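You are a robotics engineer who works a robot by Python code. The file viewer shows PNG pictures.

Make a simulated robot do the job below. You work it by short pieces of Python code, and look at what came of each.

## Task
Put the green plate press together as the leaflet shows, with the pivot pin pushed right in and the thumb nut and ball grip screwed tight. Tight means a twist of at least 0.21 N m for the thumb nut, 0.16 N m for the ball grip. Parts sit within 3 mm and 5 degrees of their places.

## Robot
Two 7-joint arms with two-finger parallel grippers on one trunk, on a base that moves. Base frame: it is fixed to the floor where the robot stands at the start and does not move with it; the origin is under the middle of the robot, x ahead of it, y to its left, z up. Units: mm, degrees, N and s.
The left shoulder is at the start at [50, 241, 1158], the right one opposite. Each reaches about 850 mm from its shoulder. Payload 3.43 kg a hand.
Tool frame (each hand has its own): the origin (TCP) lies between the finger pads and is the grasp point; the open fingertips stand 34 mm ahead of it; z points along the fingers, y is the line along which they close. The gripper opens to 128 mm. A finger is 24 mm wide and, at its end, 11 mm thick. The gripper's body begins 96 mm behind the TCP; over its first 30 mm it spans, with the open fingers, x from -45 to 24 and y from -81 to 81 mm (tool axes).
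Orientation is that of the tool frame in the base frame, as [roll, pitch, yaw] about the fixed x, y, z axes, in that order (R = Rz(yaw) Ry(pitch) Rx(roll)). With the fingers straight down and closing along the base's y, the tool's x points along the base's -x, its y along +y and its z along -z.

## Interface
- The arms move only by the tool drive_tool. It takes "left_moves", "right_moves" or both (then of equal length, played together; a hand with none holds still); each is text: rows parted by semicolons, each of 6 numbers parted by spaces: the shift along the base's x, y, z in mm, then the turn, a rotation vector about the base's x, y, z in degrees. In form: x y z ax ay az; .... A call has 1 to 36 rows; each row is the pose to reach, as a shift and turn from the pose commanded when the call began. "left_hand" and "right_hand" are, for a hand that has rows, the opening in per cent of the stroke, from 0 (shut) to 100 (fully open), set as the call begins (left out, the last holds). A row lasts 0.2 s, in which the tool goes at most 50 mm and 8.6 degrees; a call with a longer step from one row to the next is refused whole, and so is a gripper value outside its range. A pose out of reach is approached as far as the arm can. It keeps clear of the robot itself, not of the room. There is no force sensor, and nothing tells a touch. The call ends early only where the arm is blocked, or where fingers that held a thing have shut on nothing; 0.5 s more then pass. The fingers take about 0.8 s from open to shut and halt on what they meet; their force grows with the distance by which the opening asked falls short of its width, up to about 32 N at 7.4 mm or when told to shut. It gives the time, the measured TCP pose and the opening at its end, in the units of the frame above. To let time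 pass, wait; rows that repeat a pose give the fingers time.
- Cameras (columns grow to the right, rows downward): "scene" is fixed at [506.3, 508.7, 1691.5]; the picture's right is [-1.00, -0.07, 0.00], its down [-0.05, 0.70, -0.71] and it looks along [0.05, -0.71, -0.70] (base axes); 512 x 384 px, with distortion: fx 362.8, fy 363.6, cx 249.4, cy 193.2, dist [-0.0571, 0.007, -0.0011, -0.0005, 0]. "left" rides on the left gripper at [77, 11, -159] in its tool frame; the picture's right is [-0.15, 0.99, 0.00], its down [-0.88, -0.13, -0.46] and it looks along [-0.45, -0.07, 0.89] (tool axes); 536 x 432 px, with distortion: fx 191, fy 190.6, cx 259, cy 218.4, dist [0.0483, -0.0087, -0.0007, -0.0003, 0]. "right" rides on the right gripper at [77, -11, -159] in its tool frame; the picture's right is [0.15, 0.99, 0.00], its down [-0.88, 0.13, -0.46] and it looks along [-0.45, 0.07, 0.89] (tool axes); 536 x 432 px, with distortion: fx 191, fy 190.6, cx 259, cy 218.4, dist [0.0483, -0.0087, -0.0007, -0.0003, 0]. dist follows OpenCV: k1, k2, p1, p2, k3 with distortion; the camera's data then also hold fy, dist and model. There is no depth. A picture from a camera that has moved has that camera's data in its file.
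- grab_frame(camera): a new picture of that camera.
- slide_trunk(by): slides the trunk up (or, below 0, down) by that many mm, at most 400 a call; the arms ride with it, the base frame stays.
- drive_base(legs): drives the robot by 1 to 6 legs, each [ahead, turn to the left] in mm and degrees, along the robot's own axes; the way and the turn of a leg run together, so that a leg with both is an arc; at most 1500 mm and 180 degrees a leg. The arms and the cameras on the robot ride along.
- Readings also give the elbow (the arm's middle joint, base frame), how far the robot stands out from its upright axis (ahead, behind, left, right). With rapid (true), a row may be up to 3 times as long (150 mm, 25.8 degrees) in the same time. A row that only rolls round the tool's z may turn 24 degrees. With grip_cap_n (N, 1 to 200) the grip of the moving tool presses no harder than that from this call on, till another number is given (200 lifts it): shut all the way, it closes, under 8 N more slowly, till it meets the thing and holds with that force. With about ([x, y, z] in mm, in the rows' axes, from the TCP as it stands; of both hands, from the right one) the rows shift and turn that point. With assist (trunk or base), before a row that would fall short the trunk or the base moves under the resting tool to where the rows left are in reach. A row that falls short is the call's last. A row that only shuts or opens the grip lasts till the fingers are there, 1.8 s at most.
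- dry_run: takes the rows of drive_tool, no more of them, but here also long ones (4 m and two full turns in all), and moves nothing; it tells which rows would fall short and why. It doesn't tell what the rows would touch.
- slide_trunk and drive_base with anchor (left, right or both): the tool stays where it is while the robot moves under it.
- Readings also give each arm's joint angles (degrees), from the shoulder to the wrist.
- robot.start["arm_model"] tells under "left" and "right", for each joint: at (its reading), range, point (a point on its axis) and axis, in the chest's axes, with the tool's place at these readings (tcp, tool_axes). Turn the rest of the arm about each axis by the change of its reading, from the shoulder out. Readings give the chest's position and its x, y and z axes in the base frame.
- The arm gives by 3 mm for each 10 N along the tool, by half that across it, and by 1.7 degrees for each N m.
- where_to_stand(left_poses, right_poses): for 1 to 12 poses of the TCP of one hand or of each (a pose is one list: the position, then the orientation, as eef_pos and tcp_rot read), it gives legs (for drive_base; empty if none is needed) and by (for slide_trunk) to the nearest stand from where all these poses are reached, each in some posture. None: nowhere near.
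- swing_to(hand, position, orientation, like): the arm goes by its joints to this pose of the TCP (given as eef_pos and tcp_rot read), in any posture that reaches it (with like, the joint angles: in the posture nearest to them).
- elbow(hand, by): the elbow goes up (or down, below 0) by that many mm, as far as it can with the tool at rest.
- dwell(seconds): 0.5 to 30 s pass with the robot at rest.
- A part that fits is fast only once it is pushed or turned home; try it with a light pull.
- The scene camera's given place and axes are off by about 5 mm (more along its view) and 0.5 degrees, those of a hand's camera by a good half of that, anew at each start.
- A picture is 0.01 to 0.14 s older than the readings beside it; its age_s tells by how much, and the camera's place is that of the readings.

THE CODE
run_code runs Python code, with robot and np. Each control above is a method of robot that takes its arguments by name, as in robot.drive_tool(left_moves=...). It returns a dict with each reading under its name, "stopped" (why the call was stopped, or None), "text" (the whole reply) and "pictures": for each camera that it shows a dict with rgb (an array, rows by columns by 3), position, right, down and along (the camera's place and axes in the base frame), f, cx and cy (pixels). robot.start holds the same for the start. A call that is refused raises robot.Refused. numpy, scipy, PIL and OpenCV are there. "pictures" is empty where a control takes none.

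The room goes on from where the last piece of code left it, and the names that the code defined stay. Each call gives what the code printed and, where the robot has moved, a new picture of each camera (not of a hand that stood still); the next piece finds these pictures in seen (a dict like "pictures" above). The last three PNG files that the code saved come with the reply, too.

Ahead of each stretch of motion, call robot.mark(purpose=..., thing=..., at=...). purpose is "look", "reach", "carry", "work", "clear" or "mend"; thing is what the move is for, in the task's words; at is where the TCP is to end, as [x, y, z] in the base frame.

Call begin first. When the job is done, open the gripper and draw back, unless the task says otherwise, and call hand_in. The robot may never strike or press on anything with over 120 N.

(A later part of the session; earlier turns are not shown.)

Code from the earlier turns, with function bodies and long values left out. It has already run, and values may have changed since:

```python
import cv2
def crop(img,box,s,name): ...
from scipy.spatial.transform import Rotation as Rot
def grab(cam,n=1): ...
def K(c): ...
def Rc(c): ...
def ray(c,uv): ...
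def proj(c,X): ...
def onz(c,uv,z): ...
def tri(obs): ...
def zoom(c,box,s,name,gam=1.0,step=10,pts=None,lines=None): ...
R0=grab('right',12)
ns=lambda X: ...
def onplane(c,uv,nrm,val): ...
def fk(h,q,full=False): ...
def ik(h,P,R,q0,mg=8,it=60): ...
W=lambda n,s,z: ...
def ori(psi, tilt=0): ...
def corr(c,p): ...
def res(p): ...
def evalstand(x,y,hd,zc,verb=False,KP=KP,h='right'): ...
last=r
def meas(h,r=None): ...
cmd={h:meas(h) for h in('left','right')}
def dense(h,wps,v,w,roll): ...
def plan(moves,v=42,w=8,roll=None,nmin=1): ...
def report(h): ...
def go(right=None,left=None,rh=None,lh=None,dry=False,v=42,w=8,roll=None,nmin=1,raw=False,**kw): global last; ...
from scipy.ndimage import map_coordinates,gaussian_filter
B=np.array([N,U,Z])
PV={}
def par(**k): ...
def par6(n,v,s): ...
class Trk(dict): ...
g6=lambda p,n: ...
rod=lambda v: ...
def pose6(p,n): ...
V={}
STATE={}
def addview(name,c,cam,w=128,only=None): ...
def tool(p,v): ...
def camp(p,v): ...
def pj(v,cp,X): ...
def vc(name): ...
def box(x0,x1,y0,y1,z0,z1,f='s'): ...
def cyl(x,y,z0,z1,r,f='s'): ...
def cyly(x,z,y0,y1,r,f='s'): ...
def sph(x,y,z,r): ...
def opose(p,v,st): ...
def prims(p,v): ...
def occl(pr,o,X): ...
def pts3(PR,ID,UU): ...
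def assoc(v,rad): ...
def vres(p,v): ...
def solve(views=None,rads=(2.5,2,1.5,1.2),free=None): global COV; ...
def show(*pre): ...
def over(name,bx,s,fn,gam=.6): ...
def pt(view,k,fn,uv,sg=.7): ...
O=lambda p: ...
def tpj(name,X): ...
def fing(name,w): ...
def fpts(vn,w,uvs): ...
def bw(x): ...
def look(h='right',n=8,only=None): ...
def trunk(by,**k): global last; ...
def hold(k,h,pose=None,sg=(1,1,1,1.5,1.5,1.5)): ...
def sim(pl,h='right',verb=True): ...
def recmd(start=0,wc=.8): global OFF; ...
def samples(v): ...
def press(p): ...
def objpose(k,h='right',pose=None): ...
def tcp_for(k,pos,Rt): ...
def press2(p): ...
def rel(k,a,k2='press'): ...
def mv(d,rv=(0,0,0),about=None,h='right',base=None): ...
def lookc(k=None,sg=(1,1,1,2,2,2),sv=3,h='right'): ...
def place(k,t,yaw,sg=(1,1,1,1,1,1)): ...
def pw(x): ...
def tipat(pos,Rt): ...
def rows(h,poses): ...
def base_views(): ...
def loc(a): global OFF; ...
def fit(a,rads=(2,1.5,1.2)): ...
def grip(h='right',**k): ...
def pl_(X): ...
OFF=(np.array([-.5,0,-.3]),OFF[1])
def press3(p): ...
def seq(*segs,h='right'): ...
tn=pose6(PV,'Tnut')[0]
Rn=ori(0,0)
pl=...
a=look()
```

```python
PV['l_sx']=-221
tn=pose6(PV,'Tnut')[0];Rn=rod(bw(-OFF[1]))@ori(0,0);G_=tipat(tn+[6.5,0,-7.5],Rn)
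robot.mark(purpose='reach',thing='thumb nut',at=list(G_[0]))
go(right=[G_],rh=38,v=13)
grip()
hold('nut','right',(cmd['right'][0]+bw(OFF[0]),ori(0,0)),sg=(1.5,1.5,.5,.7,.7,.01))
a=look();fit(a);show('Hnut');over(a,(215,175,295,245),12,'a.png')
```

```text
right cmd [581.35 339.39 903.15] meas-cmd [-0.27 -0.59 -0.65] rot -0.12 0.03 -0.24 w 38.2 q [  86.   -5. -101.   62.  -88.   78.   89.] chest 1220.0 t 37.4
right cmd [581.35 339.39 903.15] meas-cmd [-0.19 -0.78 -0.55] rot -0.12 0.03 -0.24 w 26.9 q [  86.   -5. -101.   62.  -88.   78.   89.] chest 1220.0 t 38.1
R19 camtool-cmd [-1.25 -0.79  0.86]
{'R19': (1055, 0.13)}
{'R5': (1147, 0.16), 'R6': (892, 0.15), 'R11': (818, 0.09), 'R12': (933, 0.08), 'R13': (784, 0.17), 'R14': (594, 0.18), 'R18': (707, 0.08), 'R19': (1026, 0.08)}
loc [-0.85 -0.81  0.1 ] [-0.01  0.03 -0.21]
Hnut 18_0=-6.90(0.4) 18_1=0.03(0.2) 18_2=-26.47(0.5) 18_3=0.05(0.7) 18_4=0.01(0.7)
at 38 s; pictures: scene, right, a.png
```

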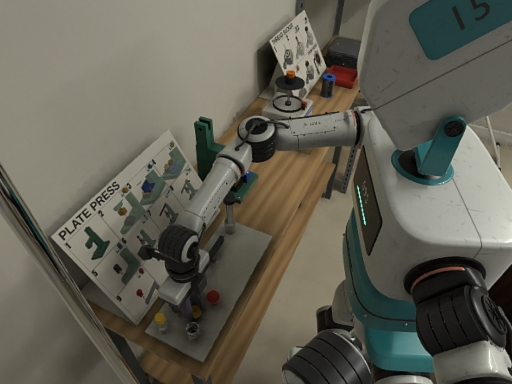

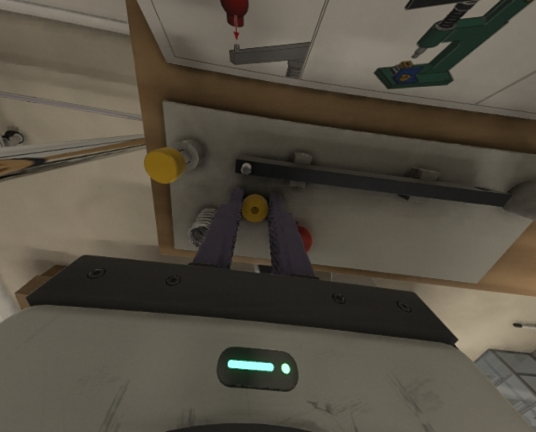

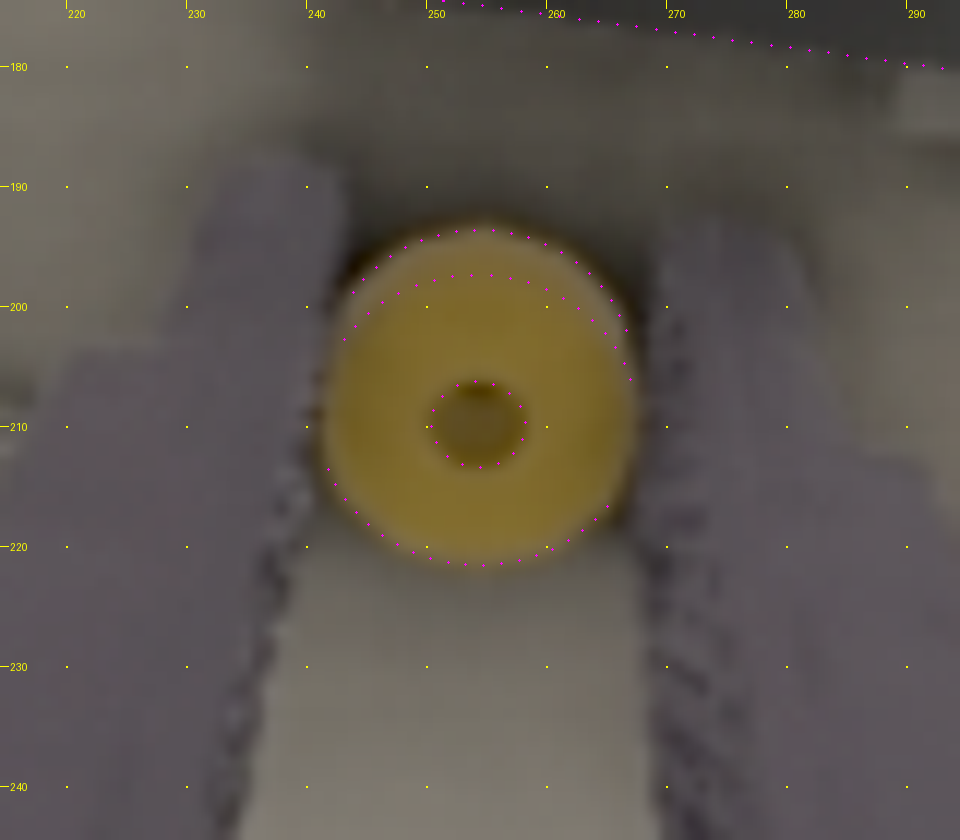

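```python
OFF=(np.array([-.5,.4,-.1]),OFF[1]*0)
SX,SY=PV['p_sx'],PV['p_sy'];print(SX,SY)
def nutp(psi,z,d=(0,0)):return tcp_for('nut',pw([SX+d[0],SY+d[1],z]),ori(psi,0))
pl=seq(([mv([0,0,48])],dict(v=24)),([tipat([555,230,945],ori(-8)),tipat([550,40,945],ori(-22)),tipat([610,-130,930],ori(-38)),nutp(-42,46,(-26,0))],{}))
go(right=pl+[nutp(-42,36),nutp(-70,33),nutp(-100,33),nutp(-132,22)],raw=True,dry=True)
robot.mark(purpose='carry',thing='thumb nut',at=list(nutp(-42,34)[0]))
go(right=pl,raw=True)
a=look();fit(a);show('Hnut','p_s','Pfence');rel('nut',a);over(a,(190,130,310,240),9,'a.png')
```

```text
-11.889286962517824 -65.6290254543198
20 rows every row is in reach
right cmd [ 659.21 -169.05  941.26] meas-cmd [ 0.12 -1.62  0.14] rot -0.20 -0.22 0.00 w 26.9 q [  95.   84. -104.  110.  -93.   82.   90.] chest 1220.1 t 41.9
R20 camtool-cmd [-1.63 -1.38  1.07]
{'R20': (506, 0.28)}
{'R6': (897, 0.17), 'R11': (822, 0.1), 'R12': (932, 0.08), 'R13': (773, 0.18), 'R14': (593, 0.19), 'R18': (707, 0.09), 'R19': (1056, 0.08), 'R20': (462, 0.12)}
loc [-0.29 -1.44 -0.01] [-0.12  0.05 -0.09]
Hnut 18_0=-6.91(0.3) 18_1=0.04(0.2) 18_2=-26.50(0.5) 18_3=0.09(0.7) 18_4=-0.02(0.6)
p_s x=-11.93(0.2) y=-65.25(0.2) h=19.36(0.4) r=3.85(0.1)
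Pfence 17_0=692.12(0.4) 17_1=-127.56(0.5) 17_2=868.26(0.9) 17_3=0.12(0.7) 17_4=-1.06(0.5) 17_5=0.49(0.4)
nut in press [-37.84 -67.58  46.25] [ -0.06  -0.05 -42.38]
at 42 s; pictures: scene, right, a.png
```

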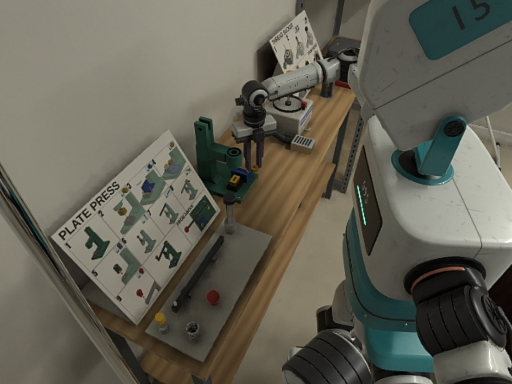

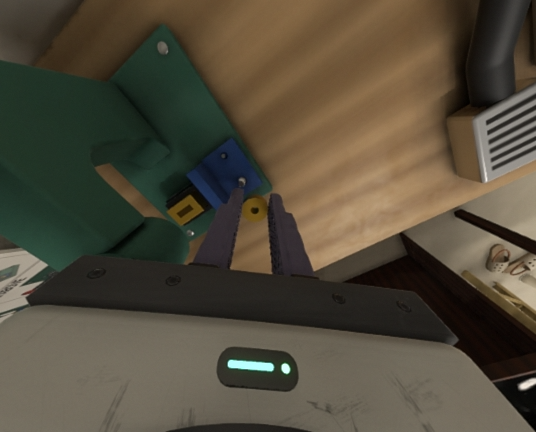

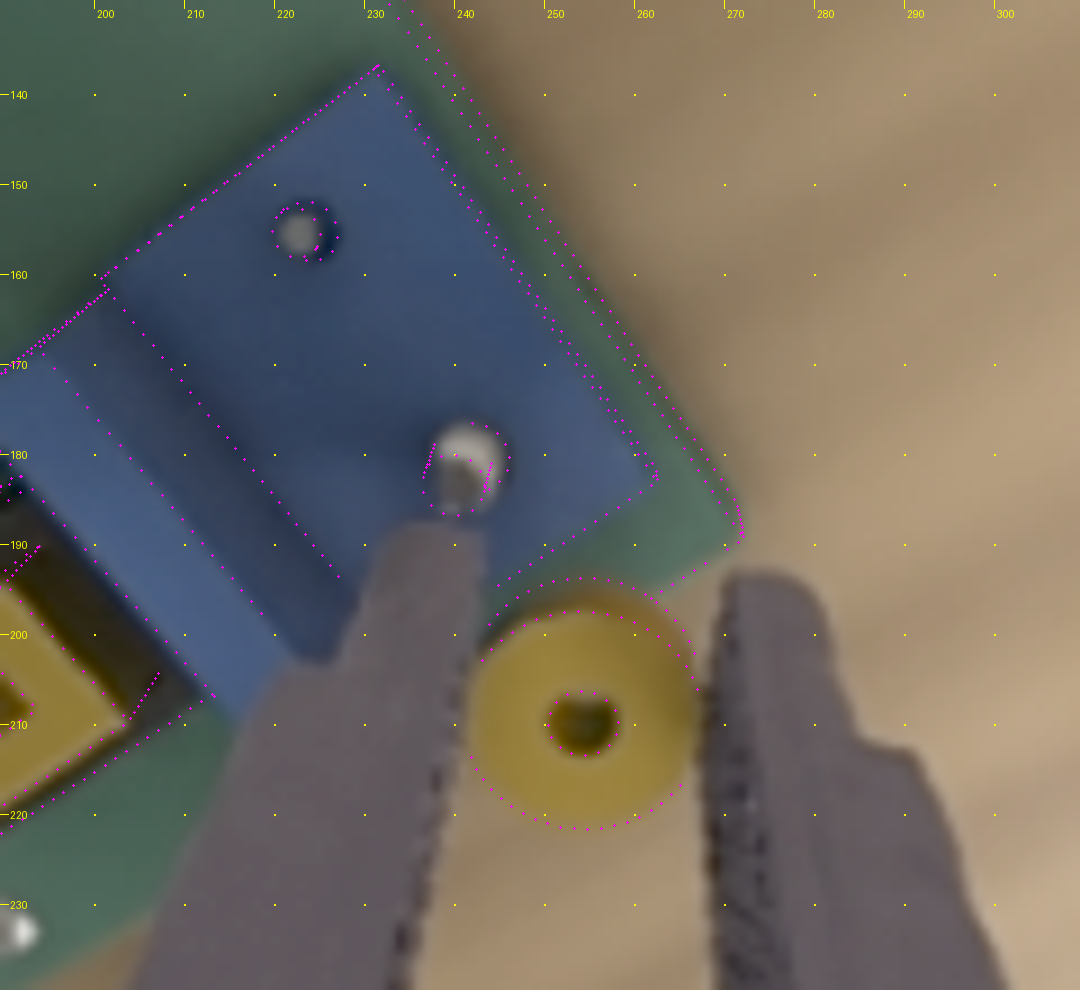

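```python
SX,SY=-12.1,-65.5
OFF=(np.array([-.3,-.5,-.1]),OFF[1])
go(right=[nutp(-42,41,(-4,0)),nutp(-42,38.5)],v=9)
def lookf(k,h='right'):
    a=look(h);recmd(wc=.5);solve([a],free=['v'+a+'_'],rads=(3,2.5,2,1.5,1.2));loc(a);return a,rel(k,a)
a,x=lookf('nut')
```

```text
right cmd [ 684.93 -167.84  933.6 ] meas-cmd [-0.82 -0.23 -1.2 ] rot -0.20 -0.22 0.00 w 26.9 q [  98.   80. -109.  104.  -91.   79.   88.] chest 1219.9 t 43.2
R21 camtool-cmd [ 0.63 -0.3  -1.23]
{'R21': (356, 0.19)}
loc [-0.62  0.2   0.38] [-0.06 -0.01  0.  ]
nut in press [-12.41 -64.83  38.97] [  0.02  -0.09 -42.29]
at 43 s; pictures: scene, right
```

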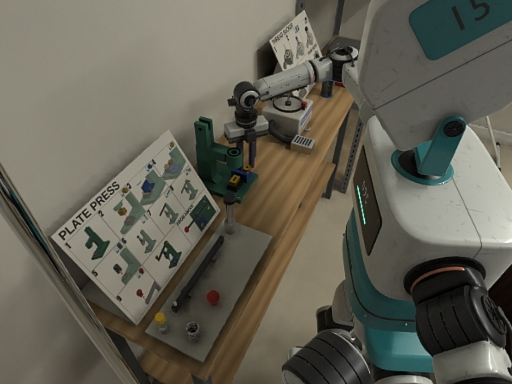

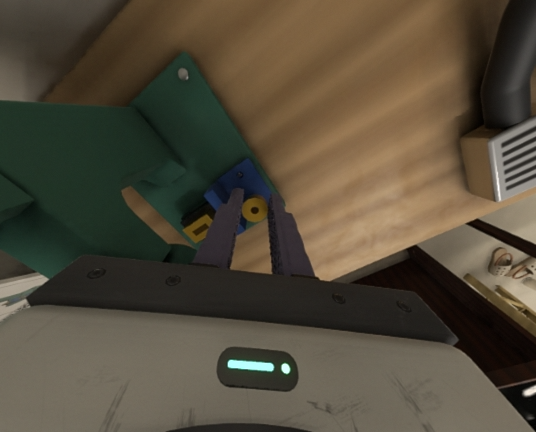

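```python
go(right=[nutp(-42,36.5),nutp(-42,29.5)],v=3.2)
a=lookc('nut',sg=(1,1,1,2,2,.01));over(a,(190,150,300,240),9,'a.png')
```

```text
right cmd [ 685.26 -168.53  924.12] meas-cmd [-0.59  0.15 -0.82] rot -0.20 -0.22 0.00 w 26.9 q [  97.   80. -109.  104.  -92.   78.   88.] chest 1219.9 t 44.0
R22 camtool-cmd [-0.28  0.61 -1.54]
{'R22': (351, 0.11)}
tool-cmd [-0.78 -0.34 -0.3 ] [-0.17 -0.11  0.  ]
slip [-0.06 -0.06 -0.11  0.18  0.23  0.  ]
nut in press [-12.91 -65.92  29.07] [  0.2   -0.07 -42.29]
at 44 s; pictures: scene, right, a.png
```

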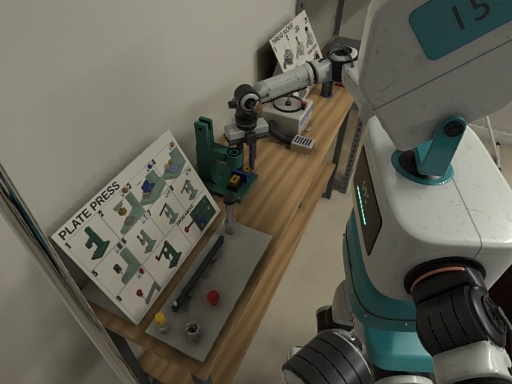

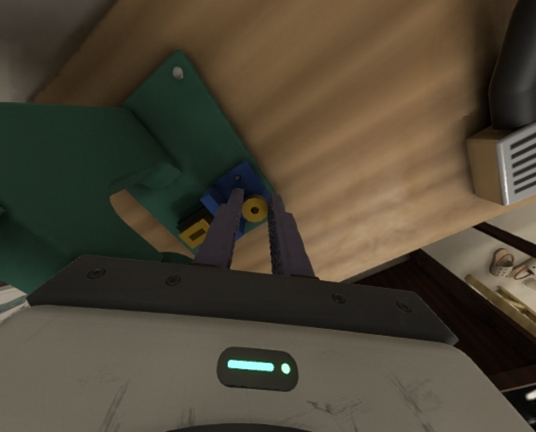

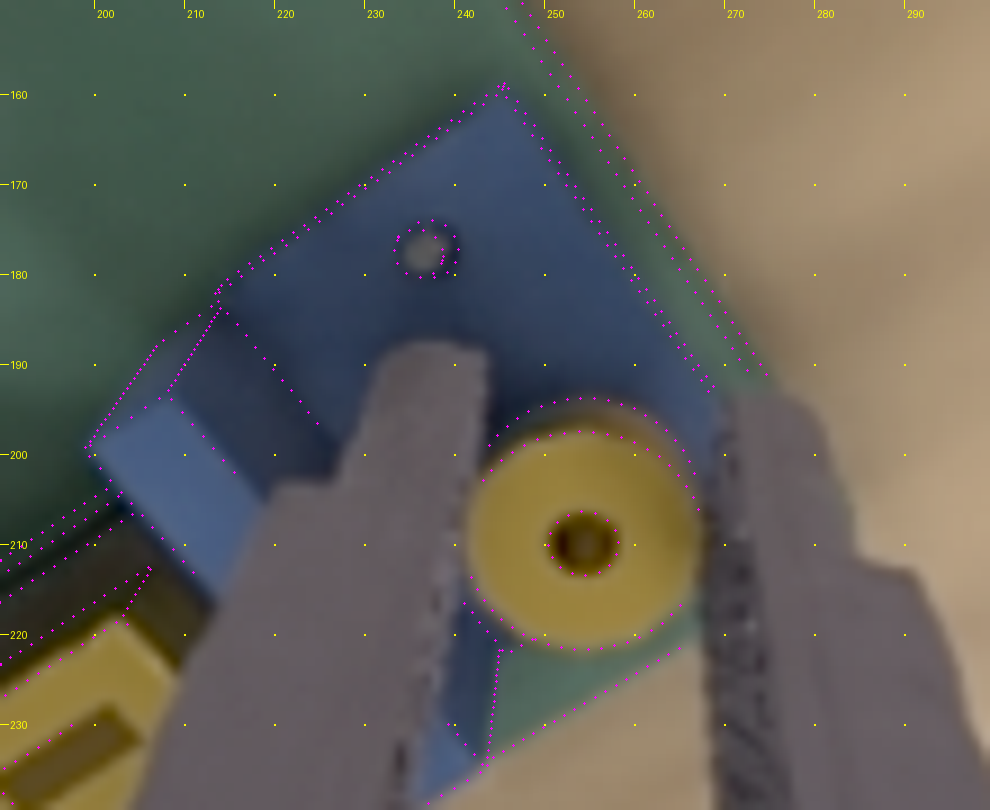

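```python
go(right=[nutp(-42,25,(.2,0))],v=2.5)
a=lookc('nut',sg=(1,1,1,2,2,.01));over(a,(190,150,300,240),7,'a.png')
zoom(grab('scene',10),(205,95,290,205),9,'c.png',.6)
```

```text
right cmd [ 685.54 -168.53  919.73] meas-cmd [-0.28 -0.26  2.87] rot -0.20 -0.22 0.00 w 26.9 q [  97.   79. -109.  104.  -92.   78.   88.] chest 1220.1 t 44.6
R23 camtool-cmd [-0.36  0.95  2.72]
{'R23': (331, 0.17)}
tool-cmd [-0.5  -0.34  2.66] [-0.2  -0.07 -0.06]
slip [ 0.1   0.03  0.01 -0.06 -0.12 -0.  ]
nut in press [-12.28 -65.97  27.64] [  0.06  -0.13 -42.35]
at 45 s; pictures: scene, a.png, c.png
```

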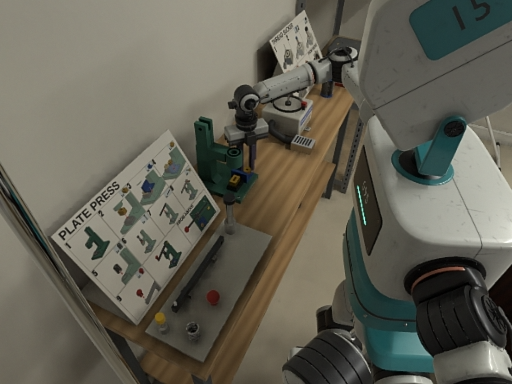

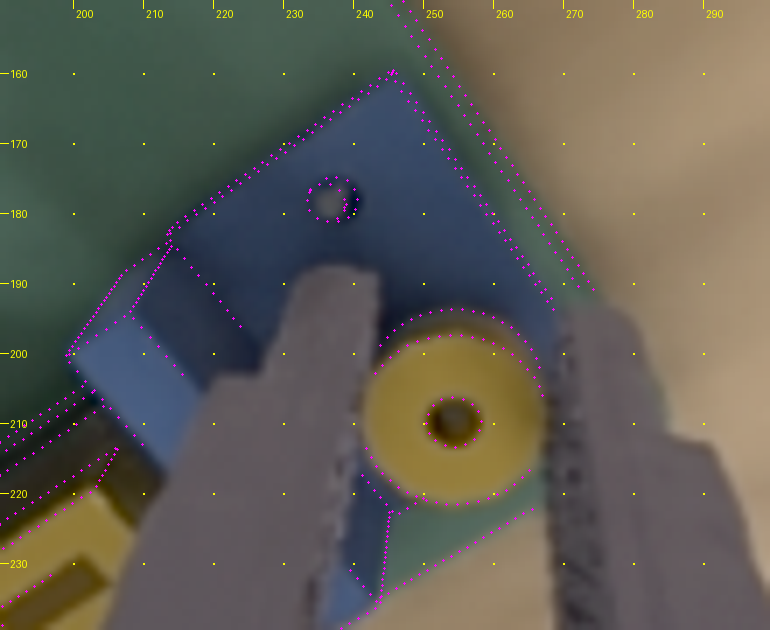

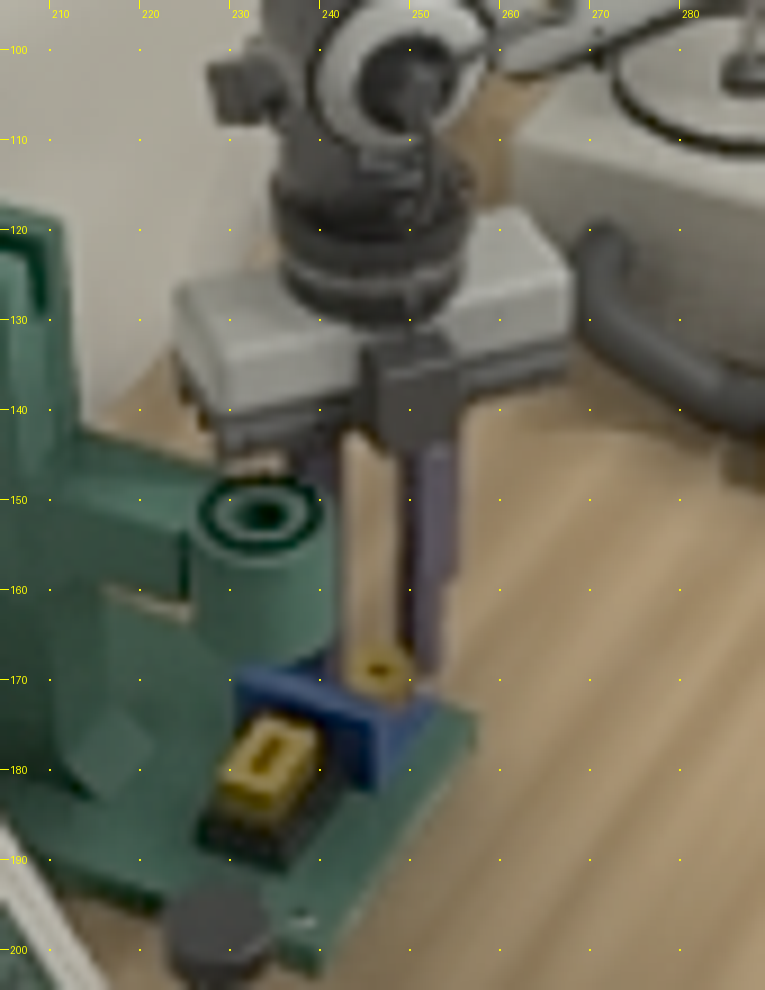

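```python
SX,SY=-12.1,-65.7
robot.mark(purpose='work',thing='thumb nut',at=list(nutp(-130,25)[0]))
go(right=[nutp(p_,25) for p_ in np.linspace(-42,-130,12)[1:]],raw=True)
a=lookc('nut',sg=(1,1,1,2,2,.01));over(a,(190,150,320,260),7,'a.png')
```

```text
right cmd [ 675.73 -169.35  919.72] meas-cmd [-1.57  0.35  2.68] rot -0.28 -0.02 0.00 w 26.9 q [  19.   68.  -16.  106. -109.  100.  172.] chest 1219.9 t 49.1
R24 camtool-cmd [-1.03  0.38  3.32]
{'R24': (239, 0.08)}
tool-cmd [0.18 0.46 1.48] [-0.27 -0.02  0.27]
slip [-0.03  0.01 -0.04  0.03  0.38  0.  ]
nut in press [-11.9  -65.33  26.42] [   0.54   -0.34 -130.02]
at 49 s; pictures: scene, right, a.png
```

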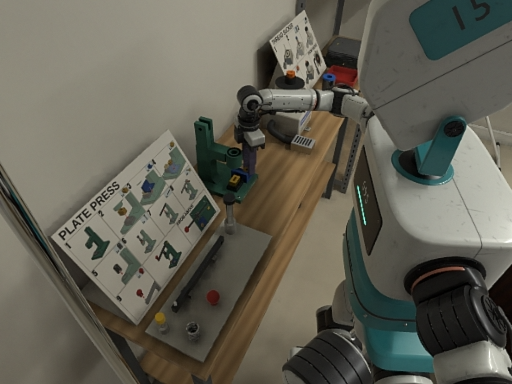

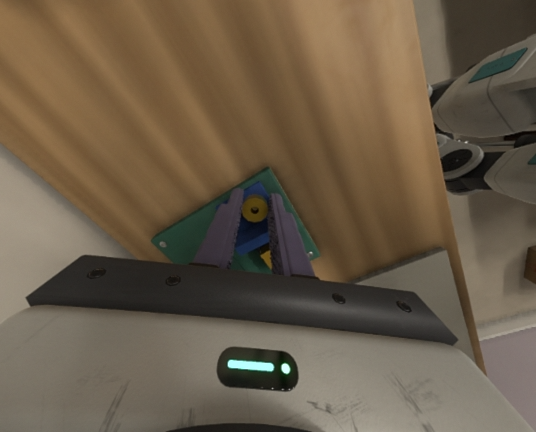

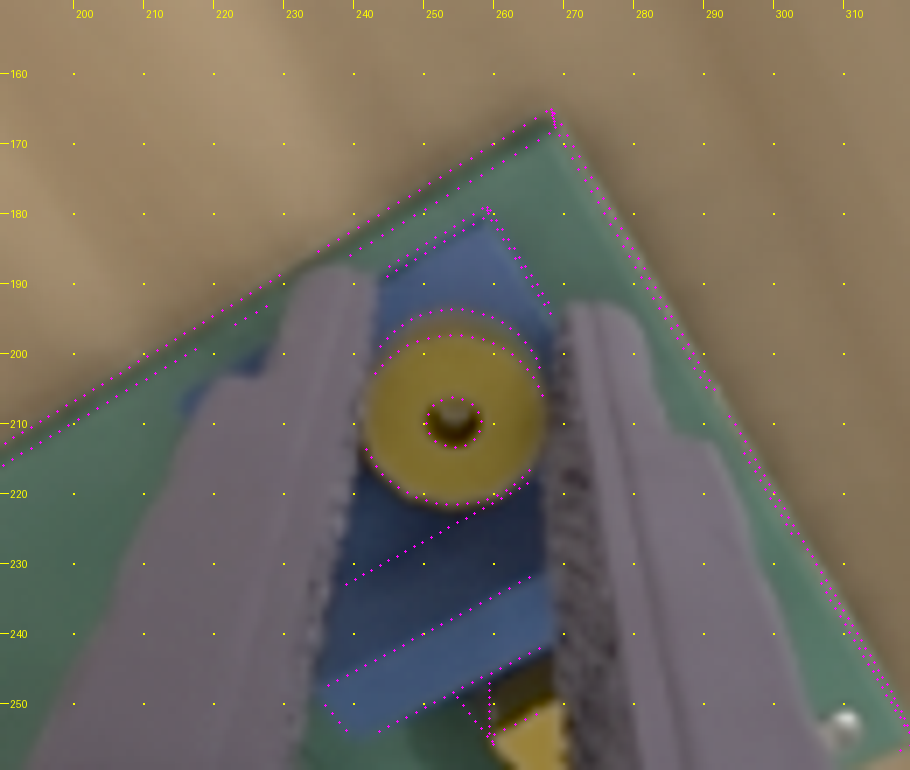

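```python
print(ns(np.array(last['right_elbow'])))
OFFN=np.array([-.6,.2,.1])
def npose(psi,ztip):
    Rt=ori(psi,0);return(bw(pw([SX,SY,ztip+34])-OFFN)+6.9*Rt[:,0],Rt)
def nutlook(z0):
    place('nut',pw([SX,SY,z0]),0,sg=(.05,.05,3,.01,.01,.01));nm=STATE['nut'][0]
    a=look();V[a]['contact']=True;par6('v'+a,[0]*6,[.7]*3+[.2]*3);solve([a],free=['v'+a+'_',nm+'_'],rads=(3,2.5,2,1.5,1.2));x=rel('nut',a)
    tp,tR=tool(PV,V[a]);print('tool-cmd',tp-ns(cmd['right'][0])-OFFN,Rot.from_matrix(tR@(B@cmd['right'][1]).T).as_rotvec(degrees=True));return a,x[0][2]
def back(p0,p1,z0,z1):
    go(right=[npose(p0,z0)],rh=34.5)
    n=int(np.ceil(abs(p1-p0)/19))
    go(right=[npose(p_,z) for p_,z in zip(np.linspace(p0,p1,n+1)[1:],np.linspace(z0,z1,n+1)[1:])],raw=True,rapid=True)
def turn(p0,p1,z0,z1,**k):
    grip(**k);n=int(np.ceil(abs(p1-p0)/8.4))
    go(right=[npose(p_,z) for p_,z in zip(np.linspace(p0,p1,n+1)[1:],np.linspace(z0,z1,n))],raw=True)
robot.mark(purpose='work',thing='thumb nut',at=list(npose(-120,18)[0]))
back(-130,-47,19.3,19.3)
a,z=nutlook(27);over(a,(190,150,320,260),7,'a.png')
turn(-47,-120,18,17.5)
```

```text
[ 445.65 -355.19 1113.8 ]
right cmd [ 675.69 -169.37  921.7 ] meas-cmd [-0.96  0.82 -1.3 ] rot -0.28 -0.02 0.00 w 34.5 q [  19.   68.  -16.  106. -109.  100.  172.] chest 1219.9 t 49.9
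right cmd [ 684.83 -169.13  921.7 ] meas-cmd [-0.24 -0.14 -1.3 ] rot -0.28 0.01 0.20 w 34.5 q [  26.   70.  -24.  104. -107.   97.   89.] chest 1220.3 t 51.3
R25 camtool-cmd [-0.79 -0.26 -0.95]
{'R25': (345, 0.19)}
nut in press [-12.1  -65.7   26.23] [-0.    0.   -0.29]
tool-cmd [ 0.33 -0.56 -0.12] [-0.28  0.38 -0.42]
right cmd [ 684.83 -169.13  921.7 ] meas-cmd [ 0.02  0.28 -1.4 ] rot -0.21 -0.06 0.20 w 26.9 q [  26.   70.  -24.  104. -107.   97.   89.] chest 1220.3 t 52.1
right cmd [ 676.67 -170.06  919.9 ] meas-cmd [-0.3   0.33  0.8 ] rot -0.17 0.10 -0.00 w 26.9 q [  20.   68.  -17.  105. -109.  100.  162.] chest 1220.4 t 54.3
at 54 s; pictures: scene, right, a.png
```

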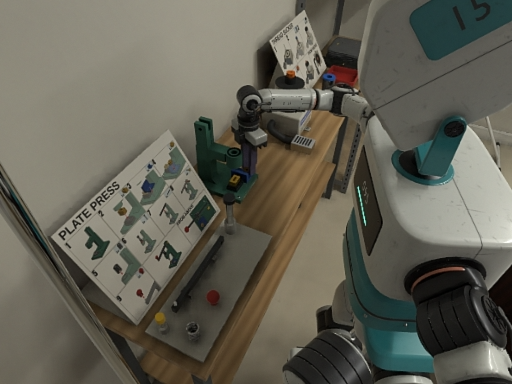

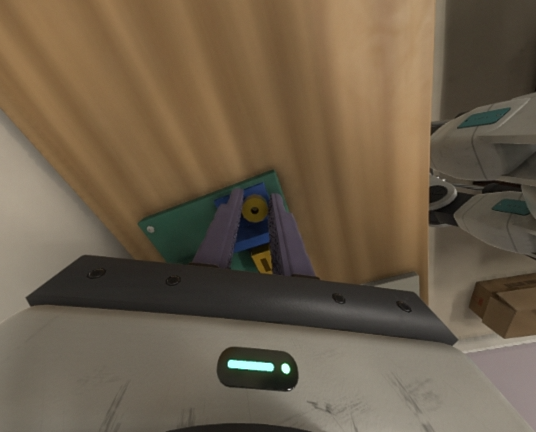

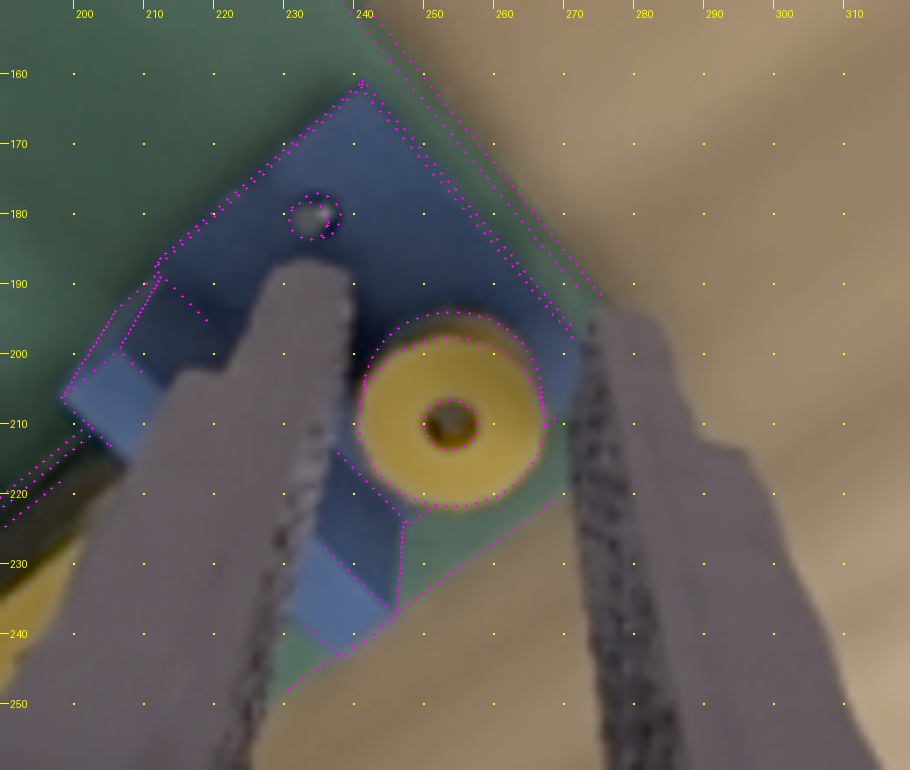

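```python
def hit(pr,o,D):
    ty,c,R,hf=pr[:4];hf=np.maximum(abs(hf),.01);a=((o-c)@R)/hf;d=(D@R)/hf;d=np.where(abs(d)<1e-12,1e-12,d)
    t0=np.zeros(len(D));t1=np.full(len(D),1e5)
    for i in {'box':[0,1,2],'cyl':[2],'sph':[]}[ty]:
        u=(-1-a[i])/d[:,i];w=(1-a[i])/d[:,i];t0=np.maximum(t0,np.minimum(u,w));t1=np.minimum(t1,np.maximum(u,w))
    if ty!='box':
        m=2 if ty=='cyl' else 3;A=(d[:,:m]**2).sum(1);b=d[:,:m]@a[:m];q=np.sqrt(np.maximum(b*b-A*(a[:m]@a[:m]-1),0))
        t0=np.maximum(t0,(-b-q)/A);t1=np.minimum(t1,(-b+q)/A)
    return np.where(t1>t0+1e-9,t0,1e5)
def delta(imA,imB,poseB,w=36,skip=('nut',),h='right'):
    # tool pose at A minus tool pose at B, by dense alignment
    v=dict(name='tmp',c=R0,cam=h,tp=ns(poseB[0]),tR=B@poseB[1],state=dict(STATE));par6('vtmp',[0]*6,[1]*6)
    o,R=camp(PV,v);yy,xx=np.mgrid[8:290:2,8:528:2];uv=np.c_[xx.ravel(),yy.ravel()].astype(float)
    p=cv2.undistortPoints(uv[:,None],K(R0),R0['dist'])[:,0];D=np.c_[p,np.ones(len(p))]@R.T
    t=(853-o[2])/D[:,2];X=o+D*t[:,None];t=np.where((t>0)&(X[:,0]>485)&(X[:,0]<865)&(X[:,1]>-390)&((X[:,1]<0)|(X[:,0]<680)),t,1e5);bad=np.zeros(len(t),bool)
    for x in prims(PV,v):
        if x[4]=='h':continue
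        tt=hit(x,o,D);t=np.minimum(t,tt)
        if x[5] in skip:bad|=tt<1e5
    for b in[box(-60,30,-88,88,-200,-92),box(-16,16,-w/2-26,w/2+26,-100,5),box(-15,15,-w/2-16,w/2+16,-100,37)]:bad|=hit((b[0],v['tp']+v['tR']@b[1],v['tR'],b[3]),o,D)<1e5
    bad=cv2.dilate((bad|(t>=1e5)).reshape(xx.shape).astype(np.uint8),np.ones((7,7))).ravel()>0
    X=(o+D*t[:,None])[~bad];uv=uv[~bad]
    def pre(im):
        g=np.log(im.astype(float).mean(2)+10);return gaussian_filter(g,1)-gaussian_filter(g,4)
    A,Bm=pre(imA),pre(imB);b=Bm[uv[:,1].astype(int),uv[:,0].astype(int)];q=dict(PV)
    def f(d):
        for i in range(6):q['vtmp_%d'%i]=d[i]
        u=pj(v,camp(q,v),X);return map_coordinates(A,[u[:,1],u[:,0]],order=3,mode='nearest')-b
    d=np.zeros(6)
    for it in range(8):
        r0=f(d);J=np.array([(f(d+.02*e)-r0)/.02 for e in np.eye(6)]).T;wt=1/(1+(r0/(4*np.median(abs(r0))+.004))**2);d-=np.linalg.solve(J.T@(J*wt[:,None]),J.T@(wt*r0))
    return d
def cycle(p0,z0,z1,dz=1.3,p1=-126,ps=-46,**k):
    A=grab('right',6)['rgb'];c0=cmd['right']
    go(right=[npose(p0,z0)],rh=34.5);Bm=grab('right',6)['rgb']
    print('   give',delta(A,Bm,cmd['right']),'cmd diff',ns(c0[0]-cmd['right'][0]))
    n=int(np.ceil(abs(ps-p0)/20.5))
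    go(right=[npose(p_,z) for p_,z in zip(np.linspace(p0,ps,n+1)[1:],np.linspace(z0,z1,n+1)[1:])],raw=True,rapid=True)
    a,z=nutlook(zs[-1]-.7);zs.append(z)
    turn(ps,p1,z1-.5,z1-dz,**k);return a
zs=[26.2]
cycle(-120,17.5,17.7);cycle(-126,16.4,17);print(zs)
```

```text
right cmd [ 676.67 -170.06  919.9 ] meas-cmd [-0.07  0.31 -1.5 ] rot -0.21 0.24 -0.00 w 34.8 q [  20.   68.  -17.  105. -109.   99.  162.] chest 1220.3 t 55.0
   give [ 0.05  0.11  2.24  0.08 -0.14  0.86] cmd diff [0. 0. 0.]
right cmd [ 684.92 -169.05  920.1 ] meas-cmd [-0.31  0.54 -0.2 ] rot 0.00 0.28 0.20 w 34.8 q [  26.   70.  -24.  103. -107.   97.   88.] chest 1220.4 t 56.3
R26 camtool-cmd [-1.37 -0.5  -0.54]
{'R26': (334, 0.18)}
nut in press [-12.11 -65.71  26.25] [-0.    0.   -0.29]
tool-cmd [ 0.6  -0.48 -0.61] [-0.1   0.42 -0.16]
right cmd [ 684.92 -169.05  920.1 ] meas-cmd [-0.2  0.8 -0.1] rot 0.00 0.14 -0.20 w 26.0 q [  26.   70.  -24.  103. -107.   97.   88.] chest 1220.4 t 56.8
right cmd [ 676.07 -169.67  918.8 ] meas-cmd [-0.06  0.87  0.4 ] rot 0.14 0.02 -0.20 w 24.8 q [  19.   68.  -16.  106. -109.   99.  168.] chest 1220.6 t 59.2
right cmd [ 676.07 -169.67  918.8 ] meas-cmd [-0.28 -0.19 -0.9 ] rot 0.14 0.02 -0.20 w 35.1 q [  19.   68.  -16.  106. -109.   99.  168.] chest 1220.5 t 59.9
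   give [ 0.25  0.11  1.23 -0.04 -0.06  1.06] cmd diff [0. 0. 0.]
right cmd [ 684.92 -169.05  919.4 ] meas-cmd [-0.07 -0.87 -1.  ] rot 0.14 -0.00 0.20 w 35.1 q [  26.   70.  -25.  103. -106.   96.   88.] chest 1220.6 t 61.2
R27 camtool-cmd [-0.92  0.29  0.03]
{'R27': (324, 0.17)}
nut in press [-12.1  -65.7   26.08] [-0.    0.   -0.29]
tool-cmd [-0.19 -0.49 -0.29] [-0.05  0.34  0.03]
right cmd [ 684.92 -169.05  919.4 ] meas-cmd [-0.16 -0.91 -1.1 ] rot -0.00 0.00 -0.20 w 26.3 q [  26.   70.  -25.  103. -106.   96.   88.] chest 1220.6 t 61.9
right cmd [ 676.07 -169.67  918.1 ] meas-cmd [-1.56  1.14  0.3 ] rot 0.02 -0.14 -0.20 w 26.1 q [  19.   69.  -16.  106. -109.   99.  168.] chest 1220.2 t 64.3
[26.2, np.float64(26.24881907162087), np.float64(26.084440329149324)]
at 64 s; pictures: scene, right
```

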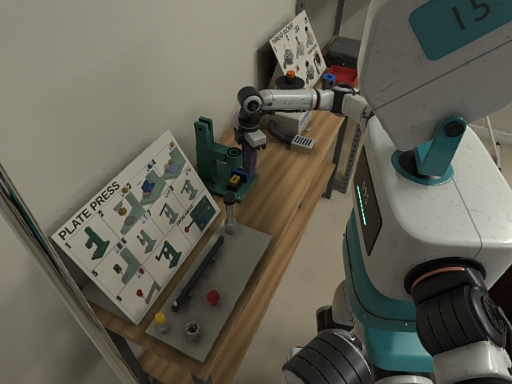

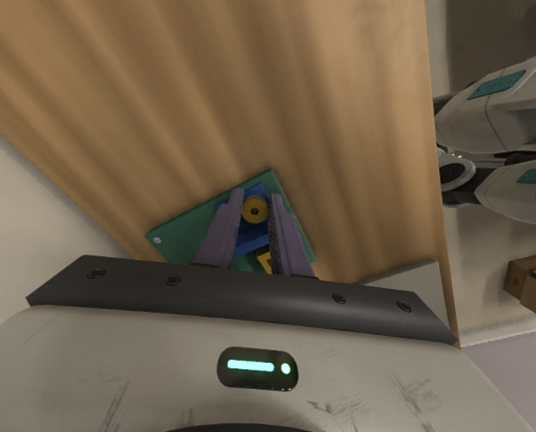

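```python
a,z=nutlook(26);over(a,(205,160,300,250),11,'a.png')
over('R27',(205,160,300,250),11,'b.png')
sa=look('scene',12);V[sa]['contact']=True;over(sa,(222,145,265,195),18,'c.png')
print(last['text'])
print(delta(V['R26']['c']['rgb'],V['R27']['c']['rgb'],V['R27']['cmd']))
print(delta(V['R22']['c']['rgb'],V['R23']['c']['rgb'],V['R23']['cmd']))
```

```text
R28 camtool-cmd [-0.8  -1.35  1.16]
{'R28': (288, 0.18)}
nut in press [-12.1  -65.7   26.02] [-0.    0.   -0.29]
tool-cmd [-0.23  0.05  0.25] [ 0.05 -0.25  0.19]
clock: 64.3
left_eef_pos: [440.1, 400.4, 1122.1]
left_tcp_rot: [-179.9, 0.0, -179.9]
left_width: 127.8
left_joint angles: [128.4, 90.2, -95.7, 132.0, 113.3, -113.7, 46.9]
left_elbow: [241.4, 585.0, 1230.3]
right_eef_pos: [565.1, -405.0, 918.4]
right_tcp_rot: [-179.9, 0.1, -147.8]
right_width: 26.1
right_joint angles: [19.0, 68.6, -16.5, 105.7, -108.6, 98.7, 168.5]
right_elbow: [279.7, -495.3, 1116.2]
right joints allow a turn about the tool's z of: [10.0, -340.0]
trunk travel left (down, up): [-392.0, 9.0]
robot x, y, heading: [170.0, 33.2, -0.3]
stands out: [447.0, 280.0, 614.0, 596.0]
chest position: [173.8, 33.7, 1220.2]
chest axes: [[1.0, -0.0017, 0.0002], [0.0017, 1.0, -0.0002], [-0.0002, 0.0002, 1.0]]
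[ 0.74  0.03  0.32 -0.04  0.05 -0.21]
[-0.29 -0.27  1.79  0.08  0.16  0.02]
at 64 s; pictures: a.png, b.png, c.png
```

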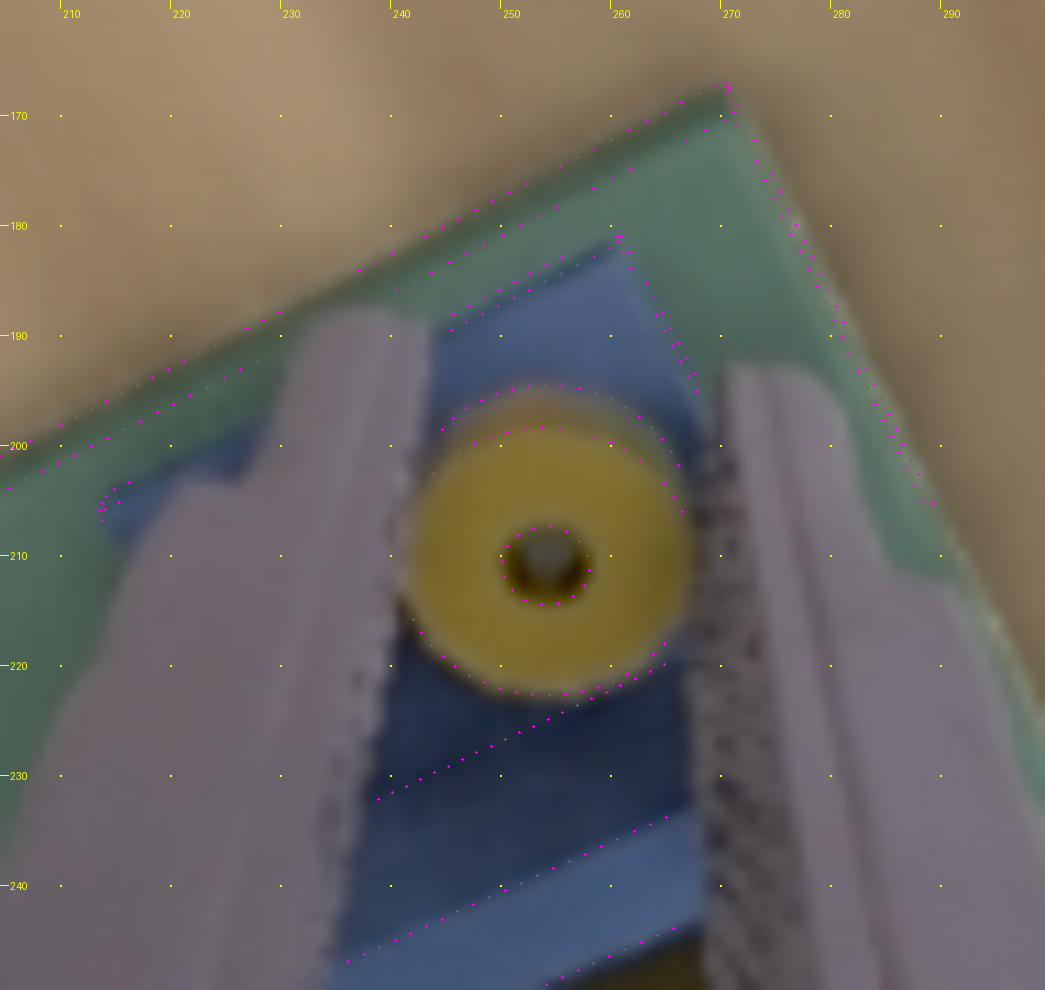

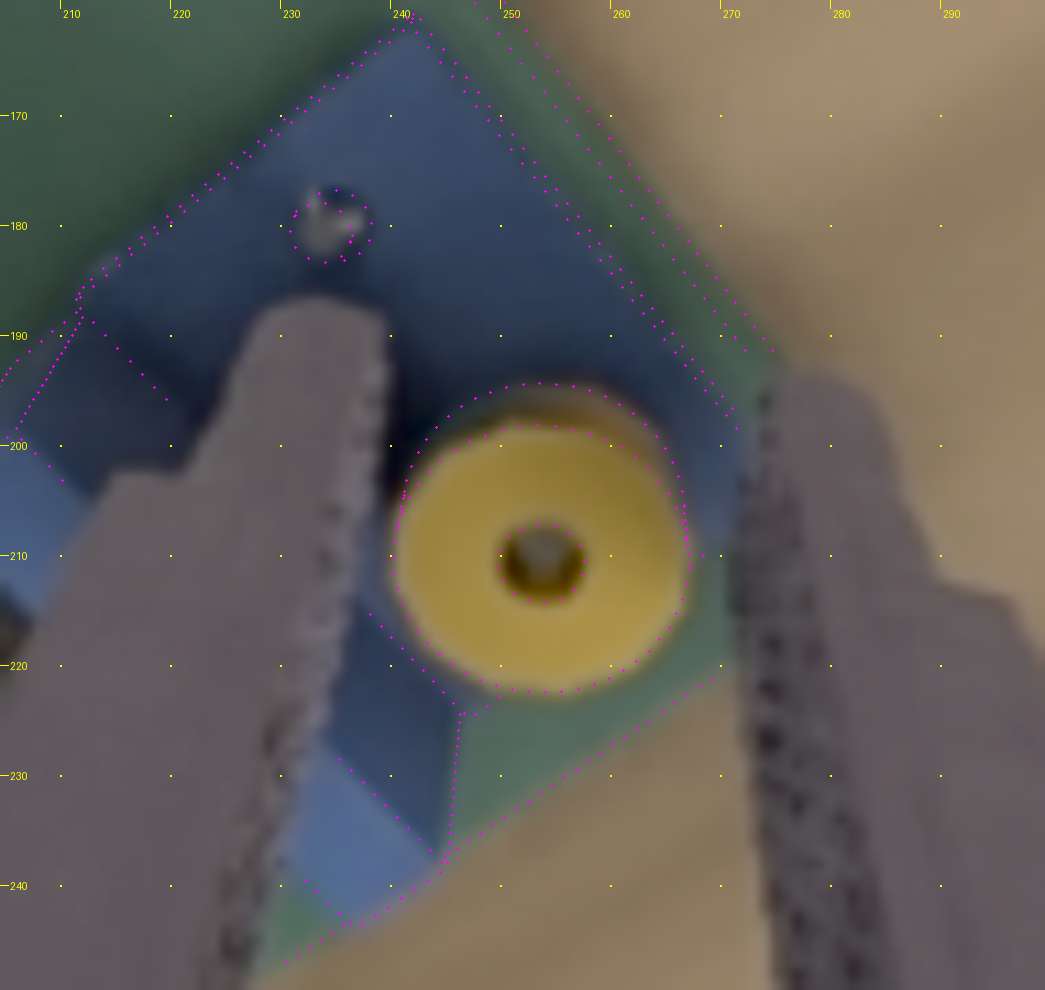

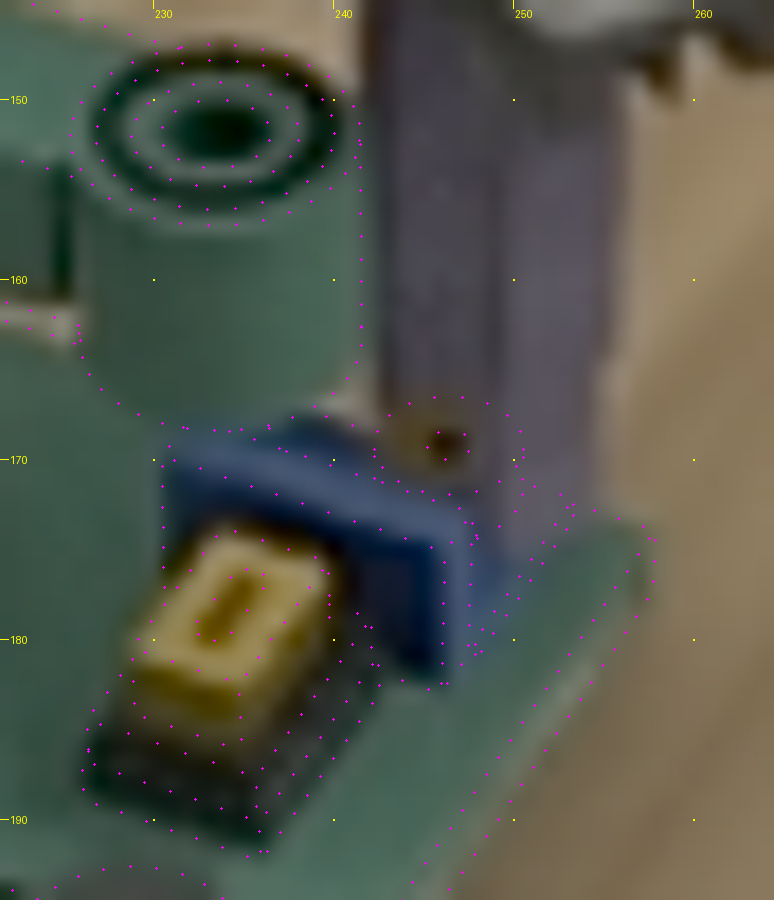

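```python
for a in['R22','R23','R24','R25','R26','R27','R28']:
    par6('v'+a,g6(PV,'v'+a),[1.5]*3+[1]*3);solve([a],free=['v'+a+'_',V[a]['state']['nut'][0]+'_'],rads=(2,1.5,1.2))
    tp,tR=tool(PV,V[a]);c=V[a]['cmd'];print(a,tp-ns(c[0]),Rot.from_matrix(tR@(B@c[1]).T).as_rotvec(degrees=True),round(COV['v'+a+'_5'],2),'read',ns(Rot.from_matrix(V[a]['meas'][1]@c[1].T).as_rotvec(degrees=True)),Rot.from_matrix(V[a]['tR']@(B@c[1]).T).as_rotvec(degrees=True));rel('nut',a)
show('Tmat','Tnut','n_')
zoom(V['R2']['c'],(475,90,536,150),14,'a.png',.5)
zoom(V['R12']['c'],(410,100,536,230),9,'b.png',.5)
zoom(V['R6']['c'],(350,255,536,310),8,'c.png',.9)
```

```text
{'R22': (348, 0.14)}
R22 [-1.   -0.39  0.49] [-0.18  0.12  0.07] 0.23 read [-0.2  -0.22  0.  ] [-0.12 -0.11 -0.07]
nut in press [-12.63 -66.17  29.54] [  0.06   0.12 -42.22]
{'R23': (336, 0.16)}
R23 [-0.94 -0.23  3.12] [-0.19  0.03  0.06] 0.23 read [-0.2  -0.22  0.  ] [-0.15 -0.12 -0.1 ]
nut in press [-12.17 -66.08  27.68] [  0.13  -0.01 -42.23]
{'R24': (234, 0.08)}
R24 [0.41 0.78 1.59] [-0.3   0.18  0.39] 0.08 read [-0.28 -0.02  0.  ] [-0.19  0.05  0.08]
nut in press [-11.16 -65.22  26.13] [   0.29   -0.26 -129.9 ]
{'R25': (338, 0.16)}
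R25 [-0.12 -0.34  0.29] [-0.36  0.59 -0.47] 0.14 read [-0.28  0.01  0.2 ] [-0.25  0.06  0.08]
nut in press [-12.1  -65.7   26.44] [-0.    0.   -0.29]
{'R26': (336, 0.16)}
R26 [ 0.22 -0.25 -0.32] [-0.16  0.64 -0.13] 0.14 read [0.   0.28 0.2 ] [-0.03  0.17  0.16]
nut in press [-12.1  -65.7   26.27] [-0.    0.   -0.29]
{'R27': (320, 0.17)}
R27 [-0.65 -0.28 -0.04] [-0.12  0.54  0.09] 0.14 read [ 0.14 -0.    0.2 ] [0.13 0.02 0.28]
nut in press [-12.1  -65.7   26.14] [-0.    0.   -0.29]
{'R28': (287, 0.07)}
R28 [-0.63  0.38  0.11] [ 0.06 -0.22  0.26] 0.06 read [ 0.02 -0.14 -0.2 ] [ 0.11 -0.19 -0.23]
nut in press [-12.1  -65.7   26.27] [-0.    0.   -0.29]
Tmat _0=500.89(0.0) _1=31.03(0.0) _2=859.53(0.0) _5=0.28(0.0)
Tnut _0=573.70(0.0) _1=339.36(0.0) _2=876.37(0.0)
n_ R=13.83(0.0) h=11.03(0.0) r=4.06(0.0)
at 64 s; pictures: a.png, b.png, c.png
```

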